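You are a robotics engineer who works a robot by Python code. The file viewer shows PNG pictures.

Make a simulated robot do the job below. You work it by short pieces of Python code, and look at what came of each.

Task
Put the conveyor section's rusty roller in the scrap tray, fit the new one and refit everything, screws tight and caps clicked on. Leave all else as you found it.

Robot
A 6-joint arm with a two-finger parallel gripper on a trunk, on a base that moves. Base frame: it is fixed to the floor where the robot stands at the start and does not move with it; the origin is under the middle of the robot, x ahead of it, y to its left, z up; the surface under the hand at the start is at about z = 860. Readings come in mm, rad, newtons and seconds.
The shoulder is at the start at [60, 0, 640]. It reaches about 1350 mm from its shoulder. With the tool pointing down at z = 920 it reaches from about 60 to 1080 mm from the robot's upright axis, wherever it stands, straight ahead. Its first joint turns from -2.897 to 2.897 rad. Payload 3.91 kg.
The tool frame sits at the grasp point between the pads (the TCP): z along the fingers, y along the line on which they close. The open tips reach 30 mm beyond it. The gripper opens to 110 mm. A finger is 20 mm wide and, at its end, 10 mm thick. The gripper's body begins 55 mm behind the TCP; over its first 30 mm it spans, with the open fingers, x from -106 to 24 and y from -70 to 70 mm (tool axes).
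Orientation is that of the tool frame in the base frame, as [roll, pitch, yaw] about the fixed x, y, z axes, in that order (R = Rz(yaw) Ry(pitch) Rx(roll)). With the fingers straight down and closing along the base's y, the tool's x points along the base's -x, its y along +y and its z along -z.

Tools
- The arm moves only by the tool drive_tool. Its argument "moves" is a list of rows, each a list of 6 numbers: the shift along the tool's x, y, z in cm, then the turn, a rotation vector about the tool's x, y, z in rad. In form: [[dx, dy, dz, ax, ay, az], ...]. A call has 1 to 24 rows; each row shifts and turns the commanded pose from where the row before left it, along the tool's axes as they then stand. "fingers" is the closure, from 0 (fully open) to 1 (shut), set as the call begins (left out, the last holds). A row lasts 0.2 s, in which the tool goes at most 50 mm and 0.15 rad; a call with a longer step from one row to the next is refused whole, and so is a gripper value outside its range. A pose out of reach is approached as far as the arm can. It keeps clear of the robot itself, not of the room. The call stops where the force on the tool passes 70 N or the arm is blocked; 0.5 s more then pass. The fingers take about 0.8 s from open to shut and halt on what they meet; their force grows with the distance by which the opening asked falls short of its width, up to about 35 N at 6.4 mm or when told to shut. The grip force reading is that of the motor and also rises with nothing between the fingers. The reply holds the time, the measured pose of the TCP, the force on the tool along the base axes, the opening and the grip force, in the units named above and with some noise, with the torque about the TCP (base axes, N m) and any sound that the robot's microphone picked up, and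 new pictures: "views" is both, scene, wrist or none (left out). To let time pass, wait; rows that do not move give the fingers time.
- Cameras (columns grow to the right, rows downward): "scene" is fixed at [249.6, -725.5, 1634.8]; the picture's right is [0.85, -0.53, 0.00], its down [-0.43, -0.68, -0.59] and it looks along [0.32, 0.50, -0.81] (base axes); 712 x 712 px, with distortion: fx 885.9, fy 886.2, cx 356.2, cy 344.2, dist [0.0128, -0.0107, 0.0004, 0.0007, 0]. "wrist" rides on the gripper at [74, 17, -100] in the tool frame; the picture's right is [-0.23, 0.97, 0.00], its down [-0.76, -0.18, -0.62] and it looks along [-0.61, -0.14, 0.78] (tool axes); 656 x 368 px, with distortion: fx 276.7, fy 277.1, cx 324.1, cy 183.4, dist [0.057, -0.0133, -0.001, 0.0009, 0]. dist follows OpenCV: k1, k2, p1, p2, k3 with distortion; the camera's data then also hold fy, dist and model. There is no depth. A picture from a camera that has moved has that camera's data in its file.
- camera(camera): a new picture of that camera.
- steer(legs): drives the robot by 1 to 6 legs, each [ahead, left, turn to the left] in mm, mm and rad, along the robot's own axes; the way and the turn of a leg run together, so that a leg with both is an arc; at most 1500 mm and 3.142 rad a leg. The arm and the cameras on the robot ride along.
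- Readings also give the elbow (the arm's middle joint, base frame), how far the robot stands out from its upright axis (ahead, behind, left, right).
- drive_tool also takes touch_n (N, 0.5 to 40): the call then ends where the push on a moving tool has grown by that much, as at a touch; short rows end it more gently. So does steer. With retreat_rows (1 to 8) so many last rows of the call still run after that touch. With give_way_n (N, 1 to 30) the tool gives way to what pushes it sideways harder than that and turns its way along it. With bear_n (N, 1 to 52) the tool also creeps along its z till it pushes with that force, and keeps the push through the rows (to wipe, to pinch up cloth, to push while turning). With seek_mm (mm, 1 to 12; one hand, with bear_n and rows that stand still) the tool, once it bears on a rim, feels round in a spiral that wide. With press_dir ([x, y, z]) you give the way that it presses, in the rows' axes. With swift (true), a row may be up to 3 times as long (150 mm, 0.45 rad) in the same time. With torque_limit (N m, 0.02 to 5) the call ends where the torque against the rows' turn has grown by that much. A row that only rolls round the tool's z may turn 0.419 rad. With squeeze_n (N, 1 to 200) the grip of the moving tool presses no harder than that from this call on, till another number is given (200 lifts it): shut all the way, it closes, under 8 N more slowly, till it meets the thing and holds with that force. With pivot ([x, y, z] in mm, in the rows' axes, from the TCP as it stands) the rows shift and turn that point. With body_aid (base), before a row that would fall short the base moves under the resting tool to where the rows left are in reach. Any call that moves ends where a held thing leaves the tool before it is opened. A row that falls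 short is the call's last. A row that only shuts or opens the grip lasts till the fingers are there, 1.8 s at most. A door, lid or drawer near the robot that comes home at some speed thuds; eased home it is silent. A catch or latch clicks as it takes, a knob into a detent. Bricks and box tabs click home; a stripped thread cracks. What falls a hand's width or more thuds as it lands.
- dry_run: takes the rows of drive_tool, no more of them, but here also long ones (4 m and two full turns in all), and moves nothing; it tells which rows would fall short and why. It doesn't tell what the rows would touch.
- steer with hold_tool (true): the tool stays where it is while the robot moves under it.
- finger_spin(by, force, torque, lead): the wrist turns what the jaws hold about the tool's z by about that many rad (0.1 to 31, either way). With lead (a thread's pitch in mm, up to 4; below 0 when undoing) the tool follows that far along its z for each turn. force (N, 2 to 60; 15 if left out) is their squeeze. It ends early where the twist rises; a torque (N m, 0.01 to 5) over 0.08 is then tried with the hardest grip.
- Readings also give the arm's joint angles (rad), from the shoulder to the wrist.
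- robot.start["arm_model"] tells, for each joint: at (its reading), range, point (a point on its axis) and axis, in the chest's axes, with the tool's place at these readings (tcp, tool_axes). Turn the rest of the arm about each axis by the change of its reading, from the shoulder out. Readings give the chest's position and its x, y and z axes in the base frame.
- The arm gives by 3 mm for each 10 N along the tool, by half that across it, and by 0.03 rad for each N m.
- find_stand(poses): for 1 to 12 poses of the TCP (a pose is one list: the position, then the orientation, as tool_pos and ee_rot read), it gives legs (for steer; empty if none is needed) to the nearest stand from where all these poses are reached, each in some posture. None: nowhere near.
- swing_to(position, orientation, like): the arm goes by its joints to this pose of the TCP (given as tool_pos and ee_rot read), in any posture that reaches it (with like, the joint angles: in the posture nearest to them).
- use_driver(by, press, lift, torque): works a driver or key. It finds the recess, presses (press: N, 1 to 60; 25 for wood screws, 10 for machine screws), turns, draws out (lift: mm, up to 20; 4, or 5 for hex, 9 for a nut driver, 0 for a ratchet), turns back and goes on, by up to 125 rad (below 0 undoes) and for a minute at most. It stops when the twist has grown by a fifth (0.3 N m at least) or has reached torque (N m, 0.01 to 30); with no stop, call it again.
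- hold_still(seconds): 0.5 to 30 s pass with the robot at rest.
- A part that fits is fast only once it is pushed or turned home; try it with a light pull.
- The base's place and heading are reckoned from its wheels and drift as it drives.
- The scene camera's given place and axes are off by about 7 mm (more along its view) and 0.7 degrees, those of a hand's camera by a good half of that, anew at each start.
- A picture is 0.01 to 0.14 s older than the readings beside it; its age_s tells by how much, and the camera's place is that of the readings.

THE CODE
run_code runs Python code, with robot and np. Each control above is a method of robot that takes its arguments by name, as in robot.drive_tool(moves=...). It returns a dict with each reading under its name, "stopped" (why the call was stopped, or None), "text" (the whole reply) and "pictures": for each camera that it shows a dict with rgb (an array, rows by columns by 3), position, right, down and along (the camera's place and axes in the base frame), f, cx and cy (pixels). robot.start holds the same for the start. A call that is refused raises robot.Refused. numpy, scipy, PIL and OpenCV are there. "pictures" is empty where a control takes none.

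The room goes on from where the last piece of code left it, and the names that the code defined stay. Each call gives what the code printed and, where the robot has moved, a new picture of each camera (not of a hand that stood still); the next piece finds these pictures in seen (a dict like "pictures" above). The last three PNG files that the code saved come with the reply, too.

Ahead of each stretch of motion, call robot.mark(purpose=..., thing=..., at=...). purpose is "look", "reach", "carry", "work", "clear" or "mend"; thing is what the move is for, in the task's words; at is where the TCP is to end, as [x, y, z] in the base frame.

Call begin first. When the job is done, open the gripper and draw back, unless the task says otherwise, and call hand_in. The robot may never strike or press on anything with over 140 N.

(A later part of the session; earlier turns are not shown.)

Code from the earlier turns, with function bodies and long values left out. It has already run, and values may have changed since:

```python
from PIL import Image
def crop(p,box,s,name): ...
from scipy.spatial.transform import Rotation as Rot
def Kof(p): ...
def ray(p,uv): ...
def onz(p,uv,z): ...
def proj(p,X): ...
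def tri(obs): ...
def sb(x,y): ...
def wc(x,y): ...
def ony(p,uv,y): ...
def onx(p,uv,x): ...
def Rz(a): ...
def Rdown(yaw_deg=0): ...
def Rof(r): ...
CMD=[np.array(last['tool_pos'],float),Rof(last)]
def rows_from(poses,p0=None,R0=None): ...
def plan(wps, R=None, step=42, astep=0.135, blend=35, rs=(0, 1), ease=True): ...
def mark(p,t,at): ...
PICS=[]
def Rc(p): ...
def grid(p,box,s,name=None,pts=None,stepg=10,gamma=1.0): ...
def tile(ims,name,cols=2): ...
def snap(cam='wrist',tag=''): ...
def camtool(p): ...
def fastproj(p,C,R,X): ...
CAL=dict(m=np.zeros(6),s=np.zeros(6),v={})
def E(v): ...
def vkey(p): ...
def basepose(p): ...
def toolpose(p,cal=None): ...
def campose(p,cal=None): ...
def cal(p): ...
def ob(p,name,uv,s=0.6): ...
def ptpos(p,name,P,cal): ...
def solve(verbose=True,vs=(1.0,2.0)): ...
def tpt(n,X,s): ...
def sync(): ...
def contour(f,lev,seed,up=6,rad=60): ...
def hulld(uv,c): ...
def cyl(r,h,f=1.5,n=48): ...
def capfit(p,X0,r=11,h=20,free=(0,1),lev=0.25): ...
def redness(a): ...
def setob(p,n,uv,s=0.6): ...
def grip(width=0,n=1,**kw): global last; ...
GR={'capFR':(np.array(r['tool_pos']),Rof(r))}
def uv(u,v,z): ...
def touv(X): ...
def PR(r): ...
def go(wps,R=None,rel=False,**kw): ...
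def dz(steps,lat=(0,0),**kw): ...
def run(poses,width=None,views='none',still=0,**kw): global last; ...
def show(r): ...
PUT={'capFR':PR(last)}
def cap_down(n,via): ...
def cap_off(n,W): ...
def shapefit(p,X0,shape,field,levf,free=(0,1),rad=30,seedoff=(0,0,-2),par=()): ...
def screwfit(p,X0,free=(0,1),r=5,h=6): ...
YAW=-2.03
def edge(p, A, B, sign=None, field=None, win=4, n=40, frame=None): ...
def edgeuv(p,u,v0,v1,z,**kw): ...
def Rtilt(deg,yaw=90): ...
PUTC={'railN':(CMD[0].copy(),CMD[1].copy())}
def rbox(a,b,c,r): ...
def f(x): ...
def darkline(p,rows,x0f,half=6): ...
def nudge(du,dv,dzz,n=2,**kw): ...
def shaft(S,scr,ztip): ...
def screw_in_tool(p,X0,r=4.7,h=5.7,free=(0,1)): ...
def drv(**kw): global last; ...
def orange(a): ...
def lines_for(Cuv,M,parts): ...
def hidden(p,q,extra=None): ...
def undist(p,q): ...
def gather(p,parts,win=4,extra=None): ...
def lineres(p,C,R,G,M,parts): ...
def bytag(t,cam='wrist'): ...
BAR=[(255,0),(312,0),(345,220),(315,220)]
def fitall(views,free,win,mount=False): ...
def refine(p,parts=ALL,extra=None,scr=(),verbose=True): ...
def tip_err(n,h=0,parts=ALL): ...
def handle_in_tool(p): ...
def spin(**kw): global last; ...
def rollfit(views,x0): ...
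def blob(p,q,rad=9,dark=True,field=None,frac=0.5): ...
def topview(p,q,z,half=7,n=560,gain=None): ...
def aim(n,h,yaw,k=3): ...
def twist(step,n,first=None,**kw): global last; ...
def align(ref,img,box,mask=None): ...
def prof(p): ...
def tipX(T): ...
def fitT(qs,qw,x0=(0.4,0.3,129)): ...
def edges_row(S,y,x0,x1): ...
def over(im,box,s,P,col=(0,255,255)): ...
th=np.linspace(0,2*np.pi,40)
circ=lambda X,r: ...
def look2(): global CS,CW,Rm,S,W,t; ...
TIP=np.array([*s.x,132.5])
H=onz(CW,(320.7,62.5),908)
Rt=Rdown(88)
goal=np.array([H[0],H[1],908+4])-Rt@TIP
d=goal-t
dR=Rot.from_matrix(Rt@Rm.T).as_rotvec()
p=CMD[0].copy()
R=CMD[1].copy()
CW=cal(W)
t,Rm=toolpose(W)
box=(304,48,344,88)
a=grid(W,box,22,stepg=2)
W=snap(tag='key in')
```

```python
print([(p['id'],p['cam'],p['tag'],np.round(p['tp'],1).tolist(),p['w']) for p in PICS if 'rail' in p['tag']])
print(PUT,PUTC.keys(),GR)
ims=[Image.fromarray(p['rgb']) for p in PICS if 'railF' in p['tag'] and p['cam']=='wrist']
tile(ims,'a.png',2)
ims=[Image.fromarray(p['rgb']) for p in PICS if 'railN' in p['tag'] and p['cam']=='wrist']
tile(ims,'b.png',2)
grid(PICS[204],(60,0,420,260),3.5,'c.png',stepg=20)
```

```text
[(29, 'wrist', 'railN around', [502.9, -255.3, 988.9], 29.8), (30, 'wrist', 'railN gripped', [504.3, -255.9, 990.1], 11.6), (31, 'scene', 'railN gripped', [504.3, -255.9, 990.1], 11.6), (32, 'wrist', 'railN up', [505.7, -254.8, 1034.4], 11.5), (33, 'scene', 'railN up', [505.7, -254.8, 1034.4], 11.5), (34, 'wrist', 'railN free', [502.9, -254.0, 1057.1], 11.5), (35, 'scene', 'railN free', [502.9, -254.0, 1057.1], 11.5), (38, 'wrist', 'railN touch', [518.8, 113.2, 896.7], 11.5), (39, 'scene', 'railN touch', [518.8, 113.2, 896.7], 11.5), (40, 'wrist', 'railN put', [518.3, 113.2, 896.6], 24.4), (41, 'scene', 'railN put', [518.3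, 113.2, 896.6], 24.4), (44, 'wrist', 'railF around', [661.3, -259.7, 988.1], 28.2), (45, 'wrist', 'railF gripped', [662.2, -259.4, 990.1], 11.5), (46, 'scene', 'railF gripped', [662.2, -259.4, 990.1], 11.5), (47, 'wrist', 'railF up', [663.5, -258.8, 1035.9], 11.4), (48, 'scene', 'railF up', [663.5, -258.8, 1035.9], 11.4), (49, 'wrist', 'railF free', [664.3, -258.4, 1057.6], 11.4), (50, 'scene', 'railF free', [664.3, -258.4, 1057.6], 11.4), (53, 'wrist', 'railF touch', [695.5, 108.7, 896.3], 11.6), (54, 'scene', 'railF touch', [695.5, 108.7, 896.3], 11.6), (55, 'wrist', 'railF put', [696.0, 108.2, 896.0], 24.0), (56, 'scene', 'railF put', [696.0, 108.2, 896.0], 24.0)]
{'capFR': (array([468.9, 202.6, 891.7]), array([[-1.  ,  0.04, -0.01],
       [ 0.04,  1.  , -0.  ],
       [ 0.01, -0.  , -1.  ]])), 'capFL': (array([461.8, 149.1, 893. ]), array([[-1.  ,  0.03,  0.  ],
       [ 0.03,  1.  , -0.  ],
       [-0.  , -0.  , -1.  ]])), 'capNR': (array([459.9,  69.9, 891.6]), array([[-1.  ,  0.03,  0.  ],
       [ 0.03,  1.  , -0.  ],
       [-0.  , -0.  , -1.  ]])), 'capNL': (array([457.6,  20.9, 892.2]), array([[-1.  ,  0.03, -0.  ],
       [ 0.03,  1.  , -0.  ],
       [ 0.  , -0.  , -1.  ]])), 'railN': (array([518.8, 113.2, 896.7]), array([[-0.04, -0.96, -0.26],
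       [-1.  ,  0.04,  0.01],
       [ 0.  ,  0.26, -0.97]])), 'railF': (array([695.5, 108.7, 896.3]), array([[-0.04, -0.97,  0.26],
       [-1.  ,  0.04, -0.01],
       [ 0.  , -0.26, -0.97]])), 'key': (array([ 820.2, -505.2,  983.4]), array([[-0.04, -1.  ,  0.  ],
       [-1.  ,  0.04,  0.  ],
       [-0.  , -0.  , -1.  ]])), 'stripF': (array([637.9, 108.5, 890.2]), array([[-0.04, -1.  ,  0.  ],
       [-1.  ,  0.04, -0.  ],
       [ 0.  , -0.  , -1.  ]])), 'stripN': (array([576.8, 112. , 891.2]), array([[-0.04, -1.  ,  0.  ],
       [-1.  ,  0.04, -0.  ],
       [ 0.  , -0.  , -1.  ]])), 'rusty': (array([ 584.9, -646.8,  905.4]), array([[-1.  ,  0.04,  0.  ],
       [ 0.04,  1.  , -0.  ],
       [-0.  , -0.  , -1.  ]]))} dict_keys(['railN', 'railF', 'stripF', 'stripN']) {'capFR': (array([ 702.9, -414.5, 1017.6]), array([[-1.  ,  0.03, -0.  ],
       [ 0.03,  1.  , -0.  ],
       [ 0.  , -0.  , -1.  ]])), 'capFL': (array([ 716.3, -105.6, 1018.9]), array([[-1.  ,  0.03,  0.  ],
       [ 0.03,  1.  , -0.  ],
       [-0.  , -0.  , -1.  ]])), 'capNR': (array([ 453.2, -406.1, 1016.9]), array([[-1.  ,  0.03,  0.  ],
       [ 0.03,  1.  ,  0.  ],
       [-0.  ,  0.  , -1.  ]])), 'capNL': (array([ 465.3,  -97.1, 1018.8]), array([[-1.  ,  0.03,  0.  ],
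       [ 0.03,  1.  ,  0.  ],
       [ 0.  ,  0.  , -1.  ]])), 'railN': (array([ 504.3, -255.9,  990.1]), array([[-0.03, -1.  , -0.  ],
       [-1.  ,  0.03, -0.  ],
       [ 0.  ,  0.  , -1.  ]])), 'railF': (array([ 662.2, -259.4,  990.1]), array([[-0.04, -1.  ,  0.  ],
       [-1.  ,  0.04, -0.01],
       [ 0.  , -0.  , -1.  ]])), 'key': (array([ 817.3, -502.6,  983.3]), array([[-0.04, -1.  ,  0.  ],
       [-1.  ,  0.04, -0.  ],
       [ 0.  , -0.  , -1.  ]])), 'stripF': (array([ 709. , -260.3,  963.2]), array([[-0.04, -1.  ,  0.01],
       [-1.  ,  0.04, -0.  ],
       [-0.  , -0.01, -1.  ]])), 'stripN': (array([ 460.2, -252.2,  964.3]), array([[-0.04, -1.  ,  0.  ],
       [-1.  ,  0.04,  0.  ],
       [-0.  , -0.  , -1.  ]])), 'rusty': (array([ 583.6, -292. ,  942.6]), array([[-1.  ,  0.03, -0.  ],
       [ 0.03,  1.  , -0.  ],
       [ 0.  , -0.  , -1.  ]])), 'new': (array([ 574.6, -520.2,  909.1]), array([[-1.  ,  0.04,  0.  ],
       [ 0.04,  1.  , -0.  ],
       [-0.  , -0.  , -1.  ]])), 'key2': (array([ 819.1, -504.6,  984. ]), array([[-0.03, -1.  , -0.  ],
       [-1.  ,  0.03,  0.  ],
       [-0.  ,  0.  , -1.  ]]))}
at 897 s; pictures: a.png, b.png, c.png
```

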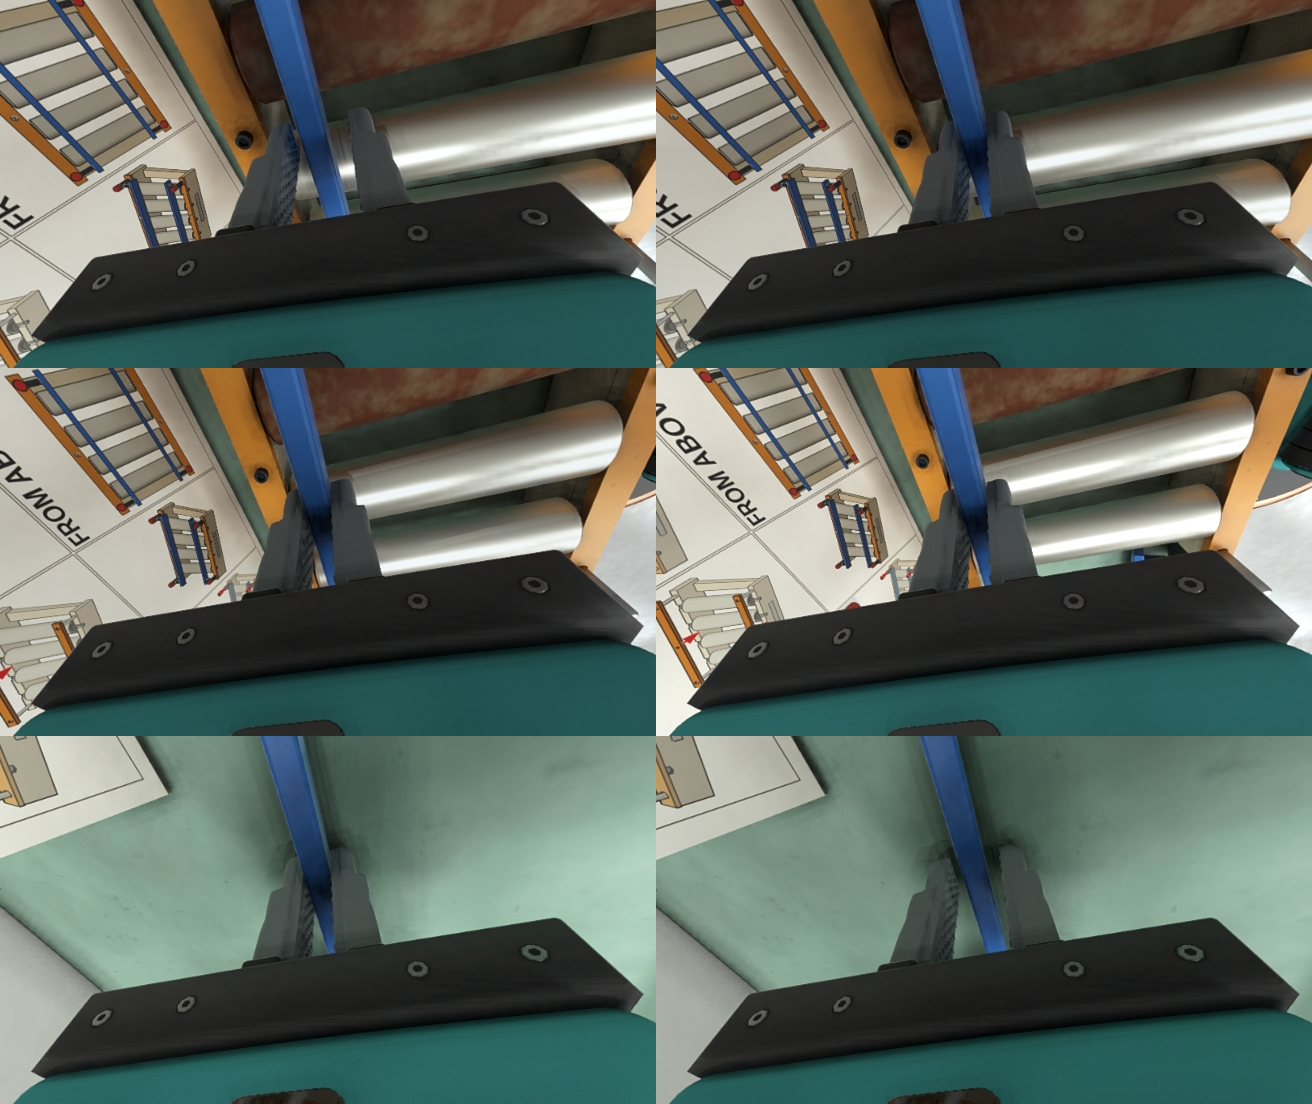

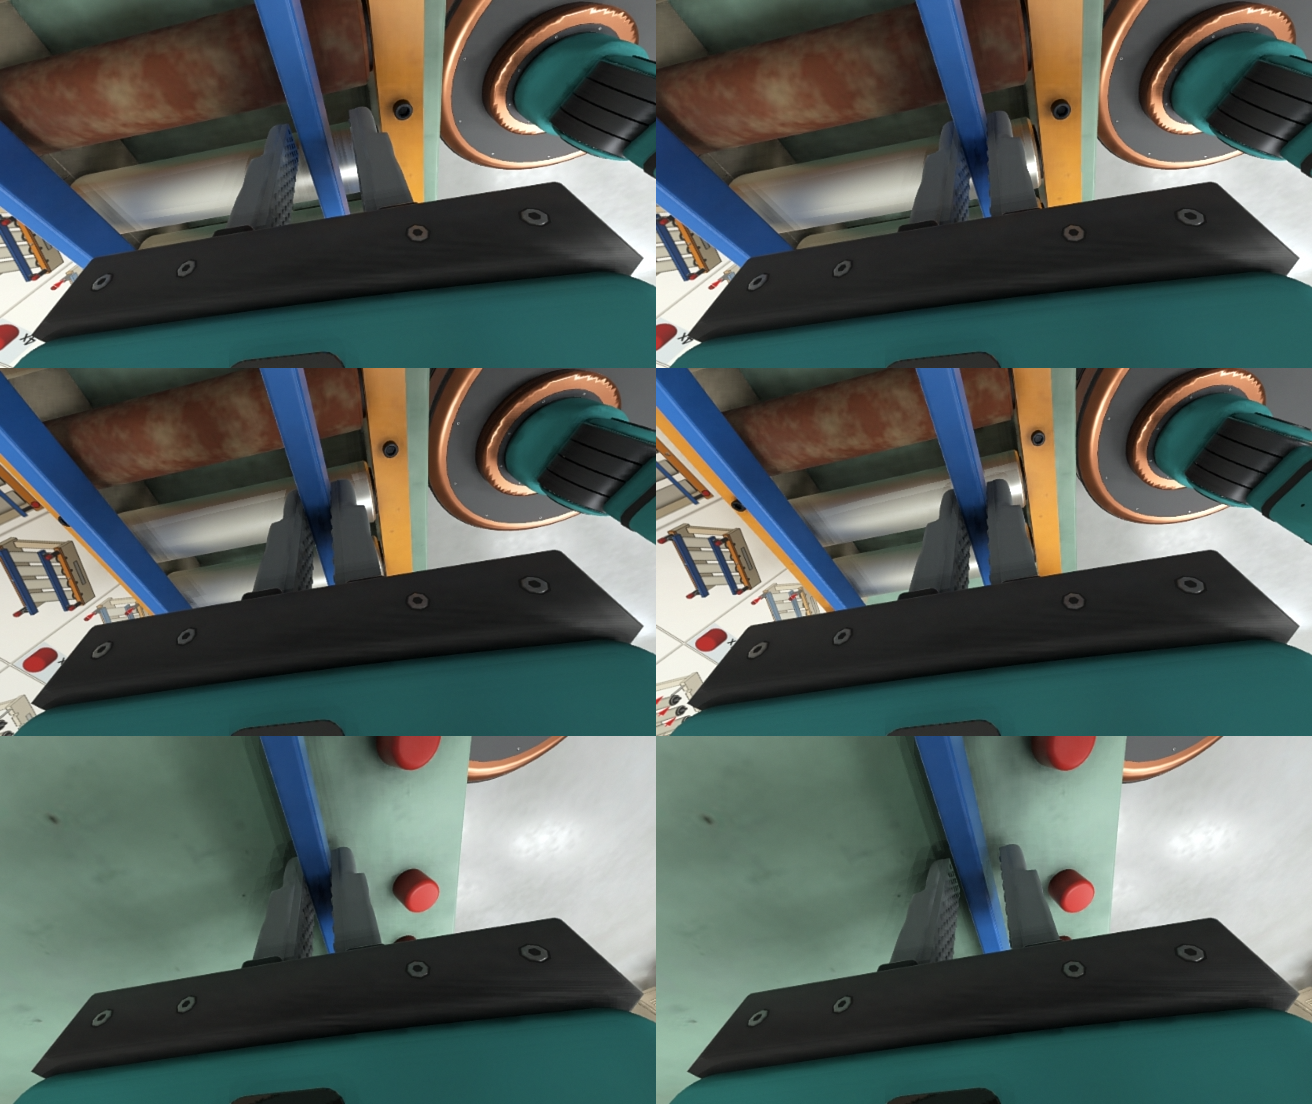

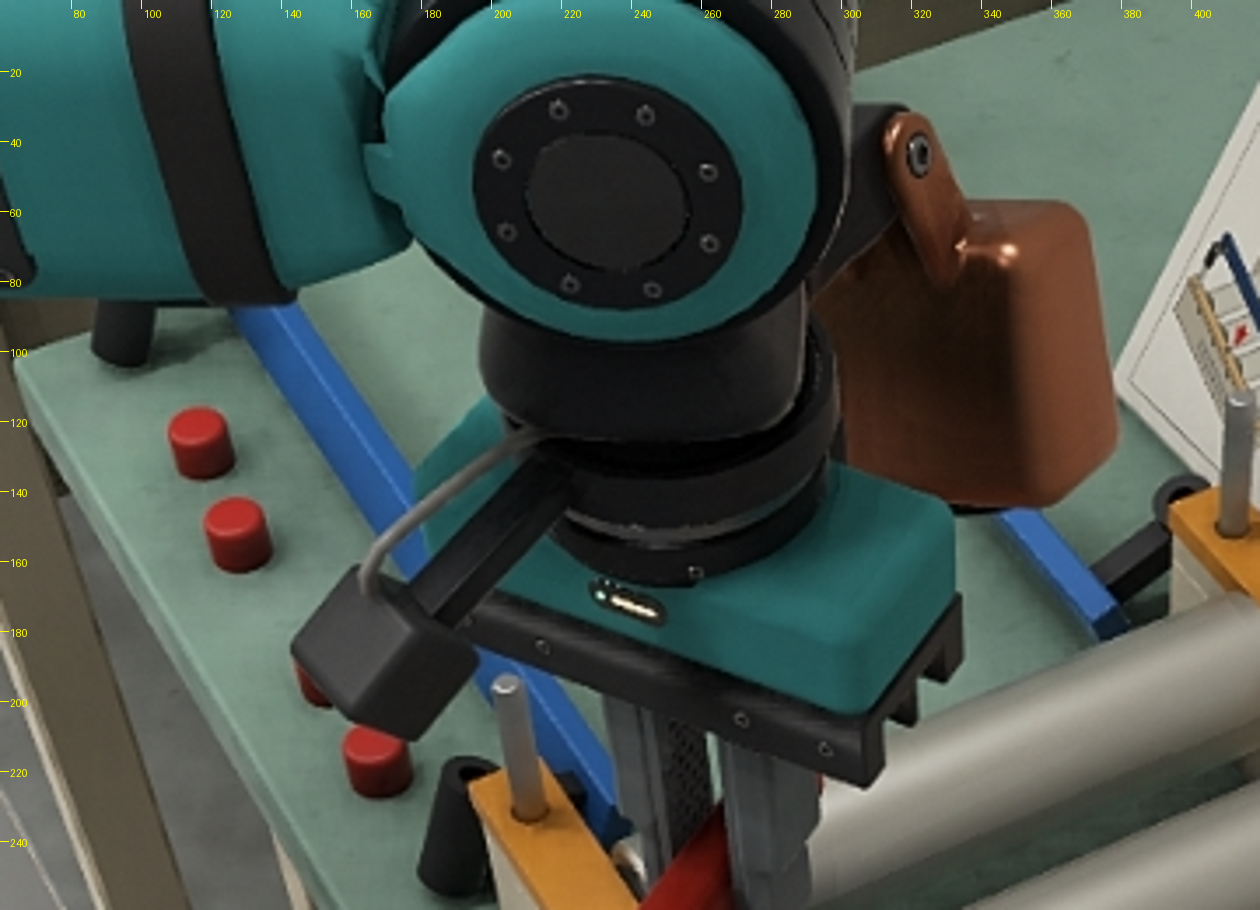

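```python
mark('clear','hex key',(819,-503,1035))
r=grip(32)
sync()
Rg=Rtilt(-19.5);G=uv(93.6,368.0,898.0);hov=G-Rg[:,2]*45
print(G,hov,Rg[:,2])
r=go([(818.8,-502.5,1030)],width=32,ease=False) if False else None
mark('reach','far guide rail',G)
r=go([(818.8,-502.5,1045),(740,-430,1070),(680,-250,1070),(668,-30,1060),hov-Rg[:,2]*50,hov],Rg,width=32,rs=(0.45,0.9),blend=25)
W=snap(tag='railF2 hover');S=snap('scene',tag='railF2 hover')
```

```text
t 898.2 pos [ 816.3 -502.8  991.9] uv [ 240.67 -238.56] err [-1.93  2.01  0.5 ] rot [3.2 5.9 7.4] F [0.6, 0.8, -0.2] T [0.01, 0.0, -0.02] w 31.6 g 0.0
   > mean force: [0.01, 0.01, -0.02]
[690.81 108.59 898.  ] [675.8  109.12 940.42] [ 0.33 -0.01 -0.94]
t 903.6 pos [677.5 109.5 938. ] uv [ 80.27 368.44] err [ 1.7   0.38 -2.42] rot [2.  0.7 1.2] F [-0.6, 0.7, 0.2] T [-0.01, -0.01, 0.0] w 31.6 g 0.0
at 904 s; pictures: scene, wrist
```

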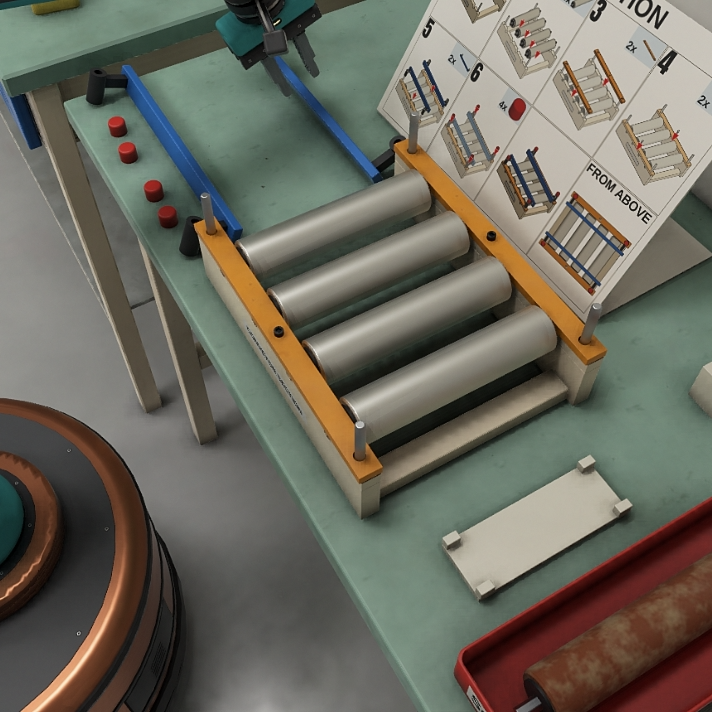

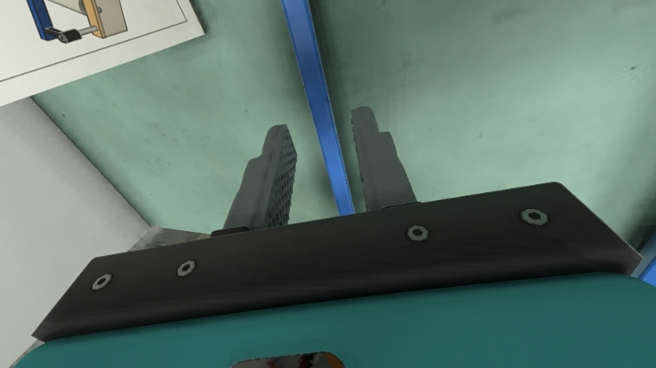

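```python
RZ=Rz(np.radians(YAW))
def railpts(s):  # s=+1 far, -1 near ; conveyor (u,v,z) seated
    vs=np.linspace(-174,174,59)
    L=[np.array([[s*uu,v,z] for v in vs]) for uu,z in ((72.7,982),(84.7,982),(72.7,957),(84.7,957))]
    for vv in (-155,155):
        L.append(np.array([[s*125+5.5*np.cos(a),vv+5.5*np.sin(a),982] for a in th[::3]]))
        L.append(np.array([[s*125+10*np.cos(a),vv+10*np.sin(a),982] for a in th[::2]]))
    return L
def restpose(n,s,tilt):
    # rail frame -> base, from the put pose, tipped on about the sleeves' foot
    tg,Rg_=GR[n];tp,Rp=PUT[n]
    Rp=Rtilt(-15*s);Rg_=Rtilt(0);tg=uv(s*78.7,touv(tg)[1],990.1)
    f=lambda X:tp+Rp@Rg_.T@(uv(*X)-tg)
    c=f((s*115,0,942));Q=Rtilt(-tilt*s)@Rp.T
    return lambda X:c+Q@(f(X)-c)
F=restpose('railF',1,20);CW=cal(W);CS=cal(S);t,Rm=toolpose(W)
box=(260,0,400,220);a=grid(W,box,5,stepg=20)
for L in railpts(1): over(a,box[:2],5,[proj(CW,F(X)) for X in L])
box=(260,30,420,200);b=grid(S,box,6.4,stepg=20)
for L in railpts(1): over(b,box[:2],6.4,[proj(CS,F(X)) for X in L])
a.save('a.png');b.save('b.png')
print([Rm.T@(F((78.7,v,982))-t) for v in (-100,0,100)],F((72.7,0,957)),F((115,0,942)))
```

```text
[array([99.52,  1.18, 56.21]), array([-0.48,  1.13, 56.44]), array([-100.48,    1.08,   56.67])] [698.16 109.38 858.86] [743.01 107.79 859.23]
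at 904 s; pictures: a.png, b.png
```

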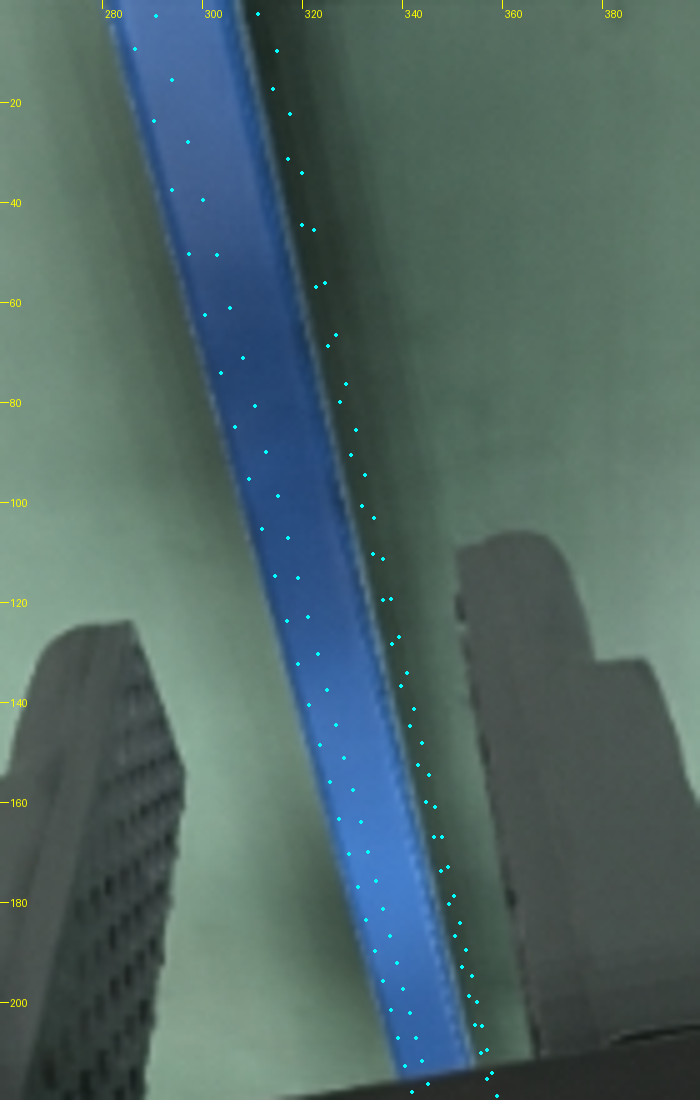

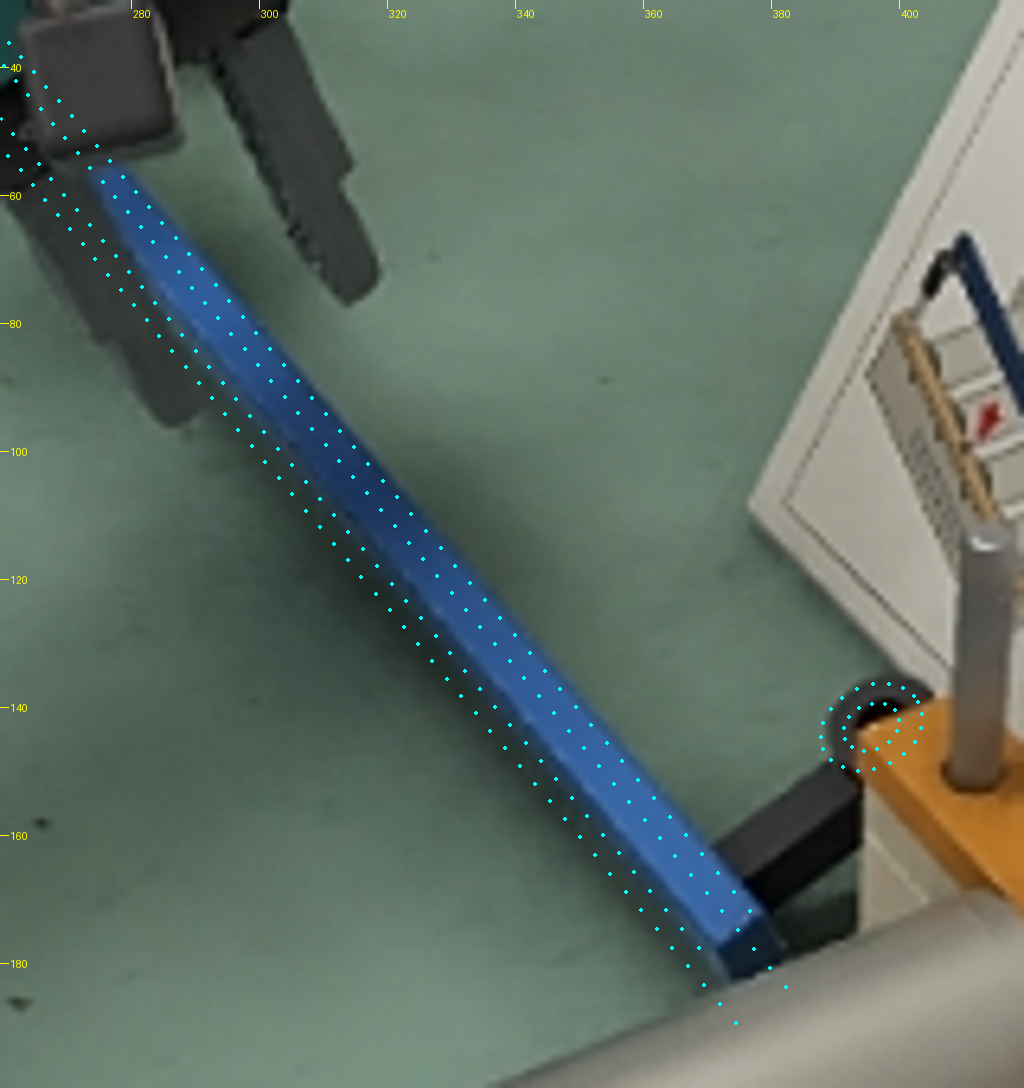

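```python
p=CMD[0].copy();R=CMD[1].copy()
d=Rm@np.array([-0.5,-1.2,41.5])
r=run([(p+d*f,R) for f in (.3,.6,.85)],width=24)
r=run([(p+d*f,R) for f in (.93,1)],width=24,touch_n=4)
W=snap(tag='railF2 around');S=snap('scene',tag='railF2 around')
t,Rm=toolpose(W);print(t,Rm.T@(F((78.7,0,982))-t))
tile([grid(W,(220,0,440,240),3,stepg=20),grid(bytag('railF put','wrist'),(220,0,440,240),3,stepg=20),grid(S,(240,0,420,200),3.6,stepg=20),grid(bytag('railF put','scene'),(240,0,420,200),3.6,stepg=20)],'a.png')
```

```text
t 904.9 pos [692.4 108.9 906.5] uv [ 95.18 368.37] err [ 3.88 -0.28 -1.  ] rot [0.  0.7 1.2] F [-0.6, -0.1, 0.0] T [0.01, 0.0, 0.04] w 23.6 g 0.1
t 905.7 pos [695.  109.4 900.9] uv [ 97.76 368.96] err [ 4.23  0.21 -0.79] rot [0.  0.7 1.2] F [-0.2, 0.4, -0.4] T [0.01, 0.0, 0.0] w 23.6 g 0.1
[695.  109.4 900.9] [-0.09  5.26 15.63]
at 906 s; pictures: scene, wrist, a.png
```

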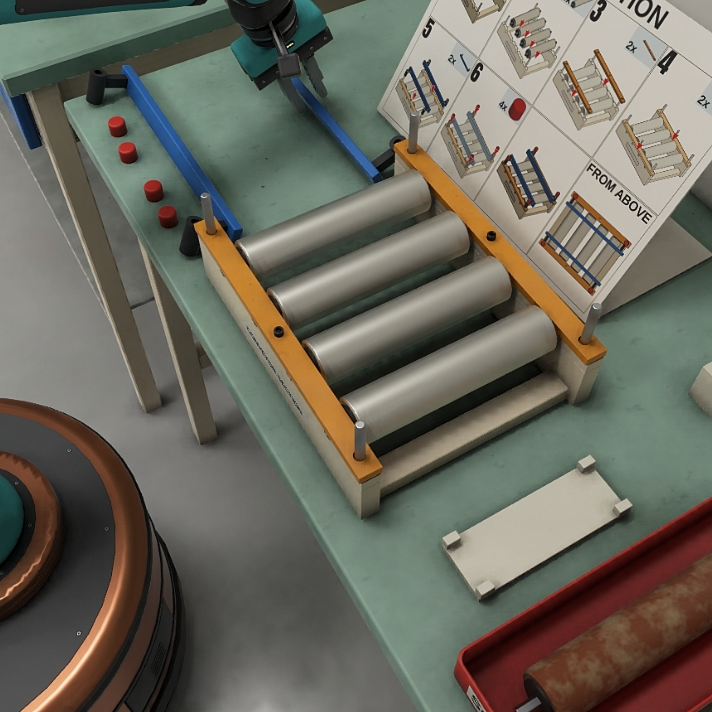

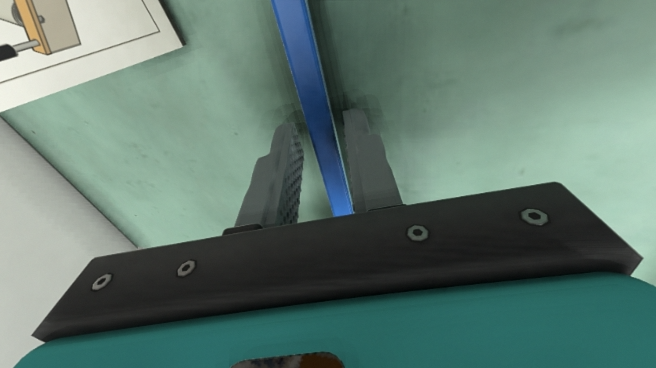

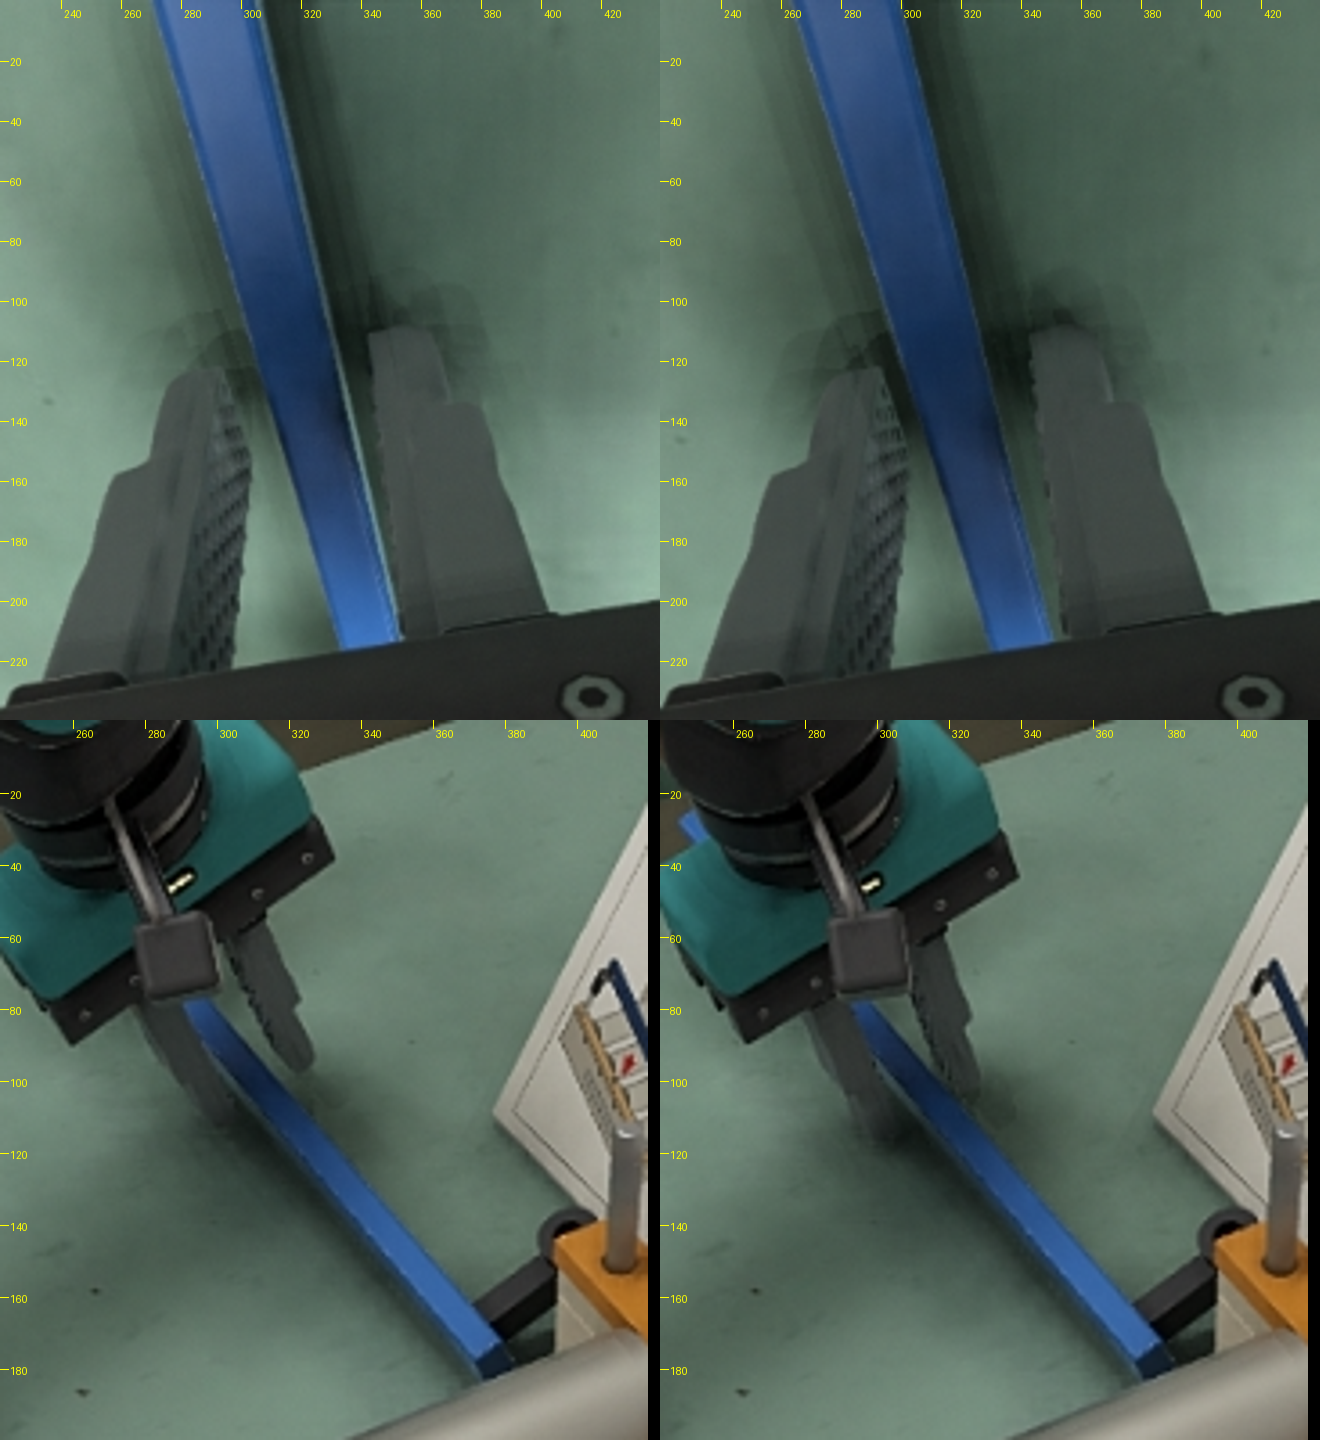

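```python
p=CMD[0].copy();R=CMD[1].copy();d=Rm@np.array([0,1.5,3.0])
r=run([(p+d*f,R) for f in (.7,1)],width=0,still=2)
W=snap(tag='railF2 gripped');S=snap('scene',tag='railF2 gripped')
tile([grid(W,(220,0,440,240),3,stepg=20),grid(bytag('railF touch','wrist'),(220,0,440,240),3,stepg=20)],'a.png')
```

```text
t 906.6 pos [693.1 109.1 901. ] uv [ 95.87 368.59] err [ 2.75 -0.1   2.64] rot [-2.2 -6.2  1.2] F [-0.6, -0.4, 4.8] T [-0.35, -0.31, -0.2] w 11.0 g 34.8
   > mean force: [-0.9, -1.28, 3.95]
at 907 s; pictures: scene, wrist, a.png
```

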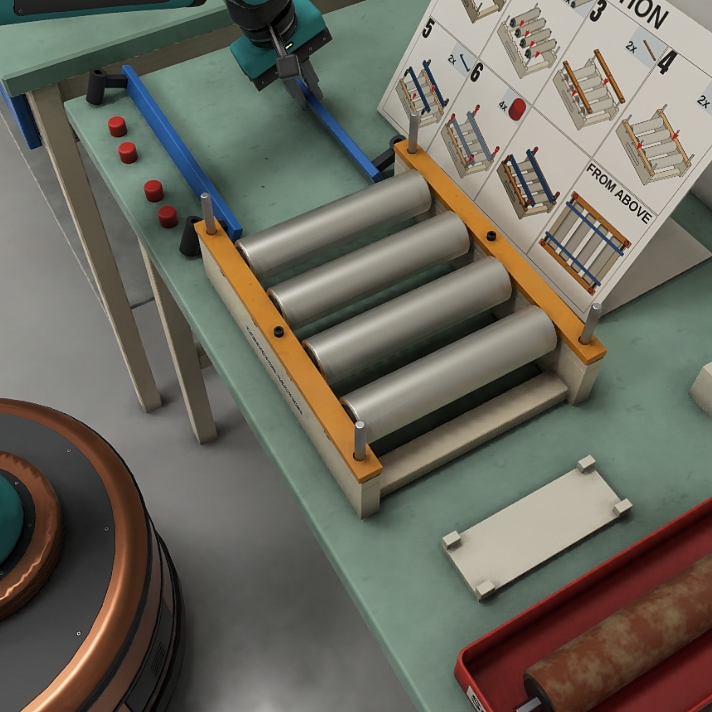

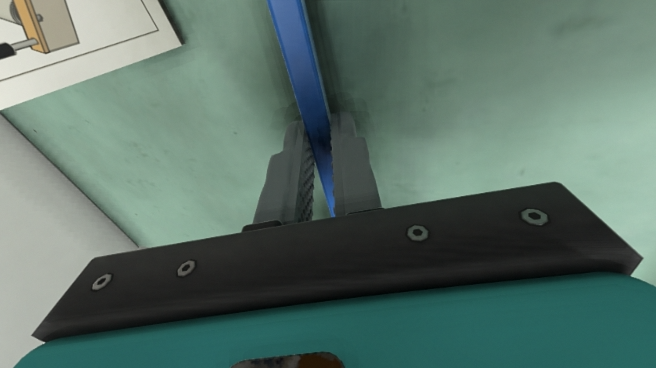

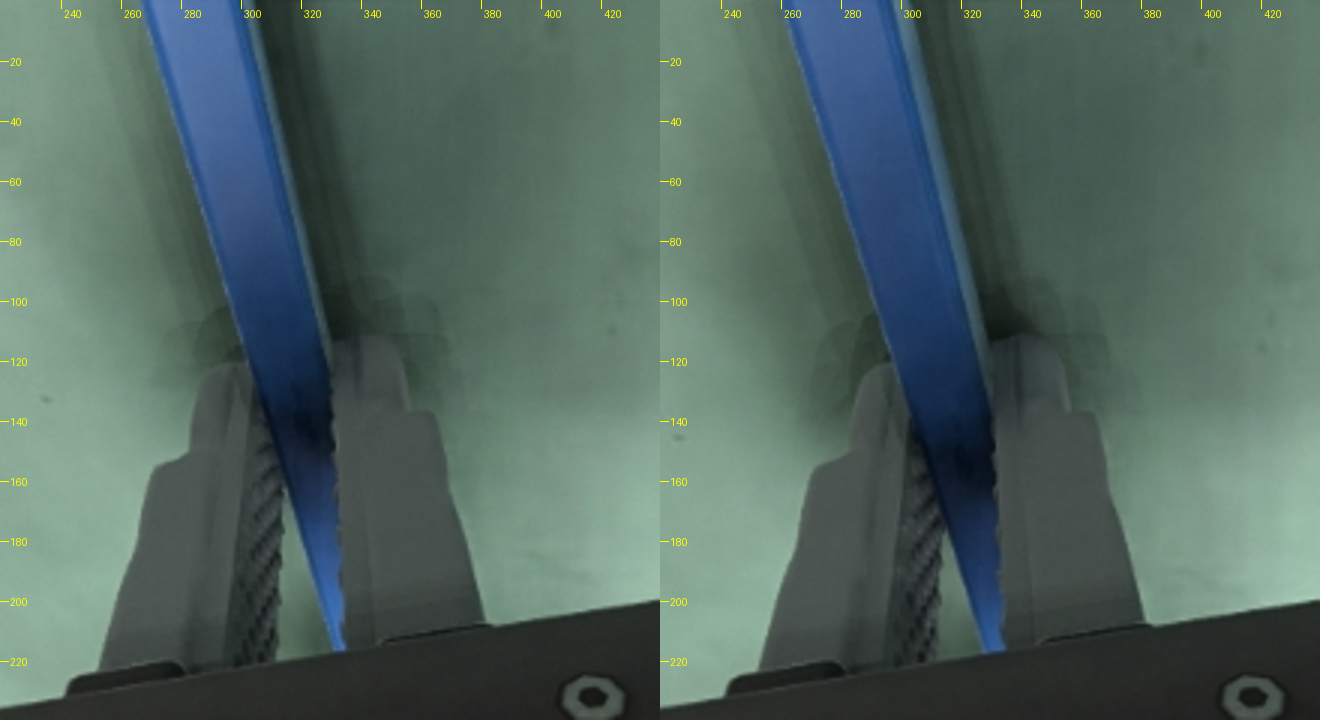

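```python
mark('carry','far guide rail',uv(78.7,-0.5,998))
p=CMD[0].copy()
r=go([p+[-2,0,40],uv(84,362,1040),uv(78.7,300,1082),uv(78.7,40,1082),uv(78.7,-0.3,1072),uv(78.7,-0.3,1062)],Rtilt(0),rs=(0.06,0.4),step=36,astep=0.09,blend=30)
W=snap(tag='railF2 over');S=snap('scene',tag='railF2 over')
print(BAR)
t,Rm=refine(W,extra=BAR);print(touv(t),t,Rot.from_matrix(Rm@Rtilt(0).T).as_rotvec()*1000)
tile([grid(S,(560,240,640,360),7),grid(bytag('railF free','scene'),(560,240,640,360),7)],'a.png')
```

```text
t 910.8 pos [ 669.5 -259.3 1060. ] uv [85.33 -0.41] err [ 6.63 -0.35 -2.  ] rot [2.1 2.5 0.2] F [0.7, -0.6, -1.8] T [0.01, 0.01, 0.01] w 11.0 g 34.6
[(255, 0), (312, 0), (345, 220), (315, 220)]
  refine [-1.28 -0.73  0.43  2.3   1.15  0.13] {'Nui': (29, 0.2), 'Nuo': (27, -0.1), 'Fuo': (18, 0.0), 'r11': (41, -0.1), 'r20': (55, 0.0), 'r21': (45, -0.0), 'r30': (44, 0.0), 'r31': (42, 0.0)}
[  84.08   -1.19 1060.43] [ 668.22 -260.03 1060.43] [4.39 3.67 0.36]
at 911 s; pictures: scene, wrist, a.png
```

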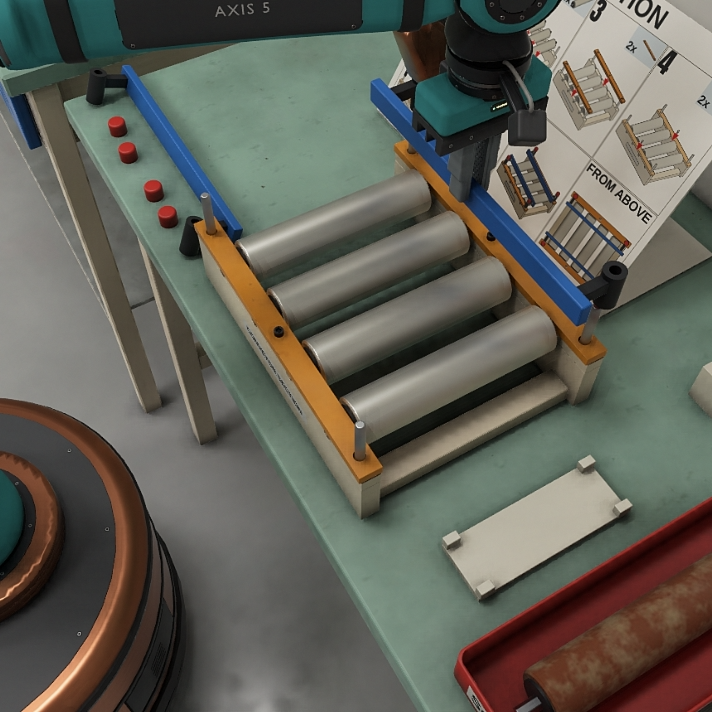

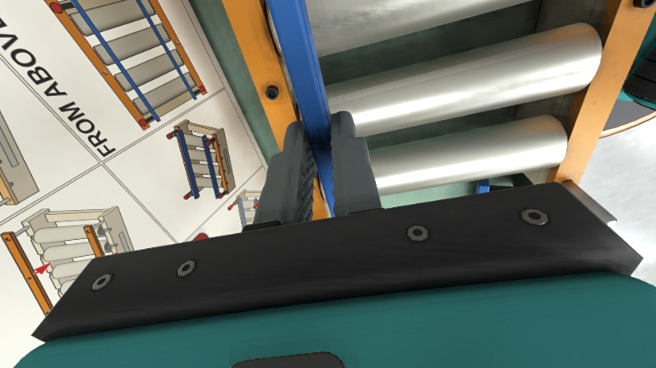

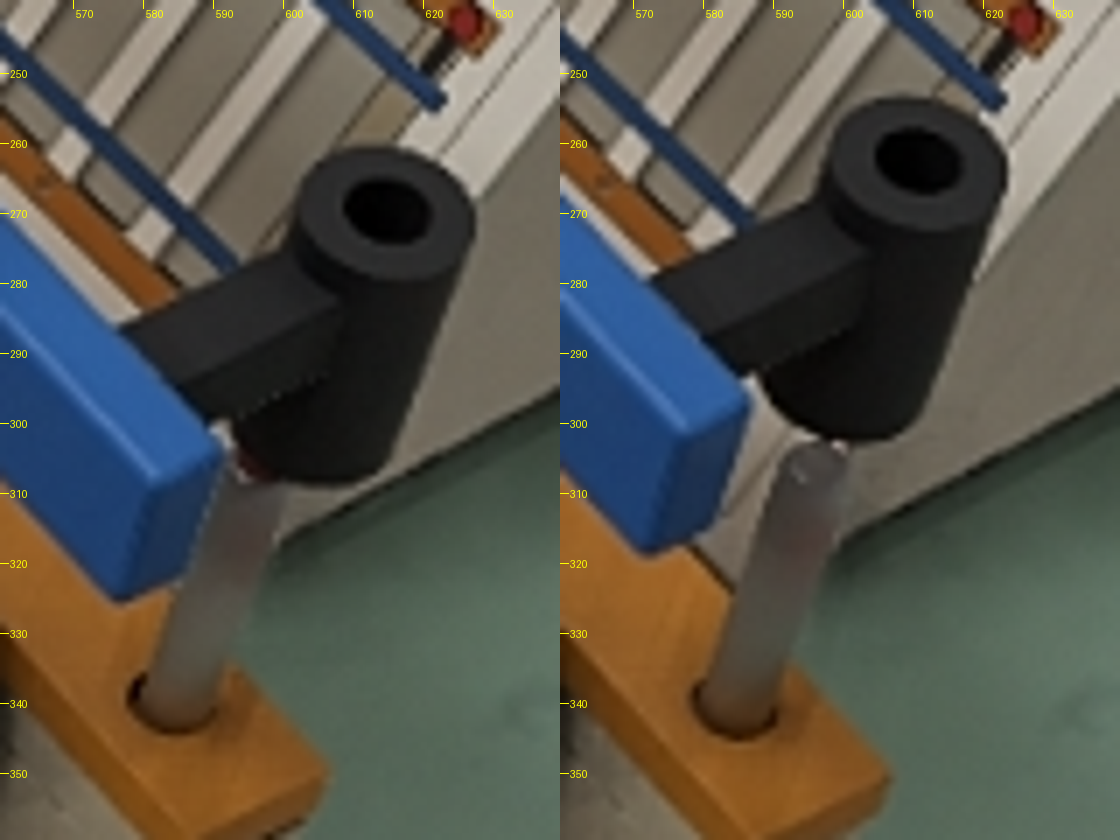

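```python
import cv2
def tmatch(A,B,c,half,c2,search=8,mask=None):
    # place in B of the patch about c in A
    up=5
    a=A['rgb'].astype(np.float32);b=B['rgb'].astype(np.float32)
    def crop(im,c,h):
        M=np.array([[1/up,0,c[0]-h],[0,1/up,c[1]-h]],np.float32)
        return cv2.warpAffine(im,M,(2*h*up+1,2*h*up+1),flags=cv2.INTER_CUBIC|cv2.WARP_INVERSE_MAP)
    T=crop(a,c,half);I=crop(b,c2,half+search)
    if mask is not None: T=mask(T);I=mask(I)
    m=cv2.matchTemplate(I,T,cv2.TM_SQDIFF);y,x=np.unravel_index(m.argmin(),m.shape)
    return np.array(c2)+np.array([x,y])/up-search
blue=lambda I:np.clip((I[...,2]-I[...,0])/(I.sum(2)+30)*4,0,1).astype(np.float32)
def holec(S,c,rad=7):
    a=S['rgb'].astype(float).mean(2);c=np.array(c,float)
    for it in range(4):
        x0,y0=np.round(c).astype(int);ys,xs=np.mgrid[y0-12:y0+13,x0-12:x0+13];s=a[ys,xs]
        m=((xs-c[0])**2+((ys-c[1])/0.85)**2)<(rad+1.3)**2;ring=m&(((xs-c[0])**2+((ys-c[1])/0.85)**2)>rad**2)
        bg=np.median(s[ring]);w=np.clip((bg-s)/bg/0.55-0.25,0,1)*m
        c=np.array([(w*xs).sum(),(w*ys).sum()])/w.sum()
    return c
refs={k:bytag('railF '+k,'scene') for k in ('gripped','up','free')};refs['now']=S
ims=[]
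for k,P in refs.items():
    z={'gripped':0,'up':46,'free':67.5,'now':63}[k];du={'now':5.4,'free':2}.get(k,0)
    q=holec(P,proj(CS,uv(125+du,-155,982+z)),7.5)
    print(k,q,proj(CS,uv(125+du,-155,982+z)))
    c=proj(CS,uv(78.7+du,174,970+z)).astype(int);ims.append(grid(P,(c[0]-22,c[1]-22,c[0]+22,c[1]+22),8,stepg=5,pts=[proj(CS,uv(uu+du,174,zz+z)) for uu in (72.7,84.7) for zz in (957,982)]))
for k,P in refs.items():
    z={'gripped':0,'up':46,'free':67.5,'now':63}[k];du={'now':5.4,'free':2}.get(k,0)
    c=proj(CS,uv(78.7+du,-174,970+z)).astype(int);ims.append(grid(P,(c[0]-22,c[1]-22,c[0]+22,c[1]+22),8,stepg=5,pts=[proj(CS,uv(uu+du,-174,zz+z)) for uu in (72.7,84.7) for zz in (957,982)]))
tile(ims,'a.png',4)
for k in ('gripped','up','free'):
    tt,RR=toolpose(bytag('railF '+k,'wrist'));print(k,touv(tt),Rot.from_matrix(RR@Rtilt(0).T).as_rotvec()*1000,CAL['v'].get(vkey(bytag('railF '+k,'wrist'))))
```

```text
gripped [598.96 315.43] [593.36 314.39]
up [605.57 280.66] [604.65 282.32]
free [610.74 262.58] [612.12 265.38]
now [614.9  269.72] [613.97 267.3 ]
gripped [ 78.04  -0.77 990.1 ] [-5.05 -1.41 -1.77] None
up [  79.32   -0.13 1035.9 ] [-5.87  3.81 -0.78] None
free [  79.81    0.21 1058.66] [-0.48 -0.02 -3.19] [-0.3  -0.08  1.06  1.62  2.5   0.58]
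at 911 s; pictures: a.png
```

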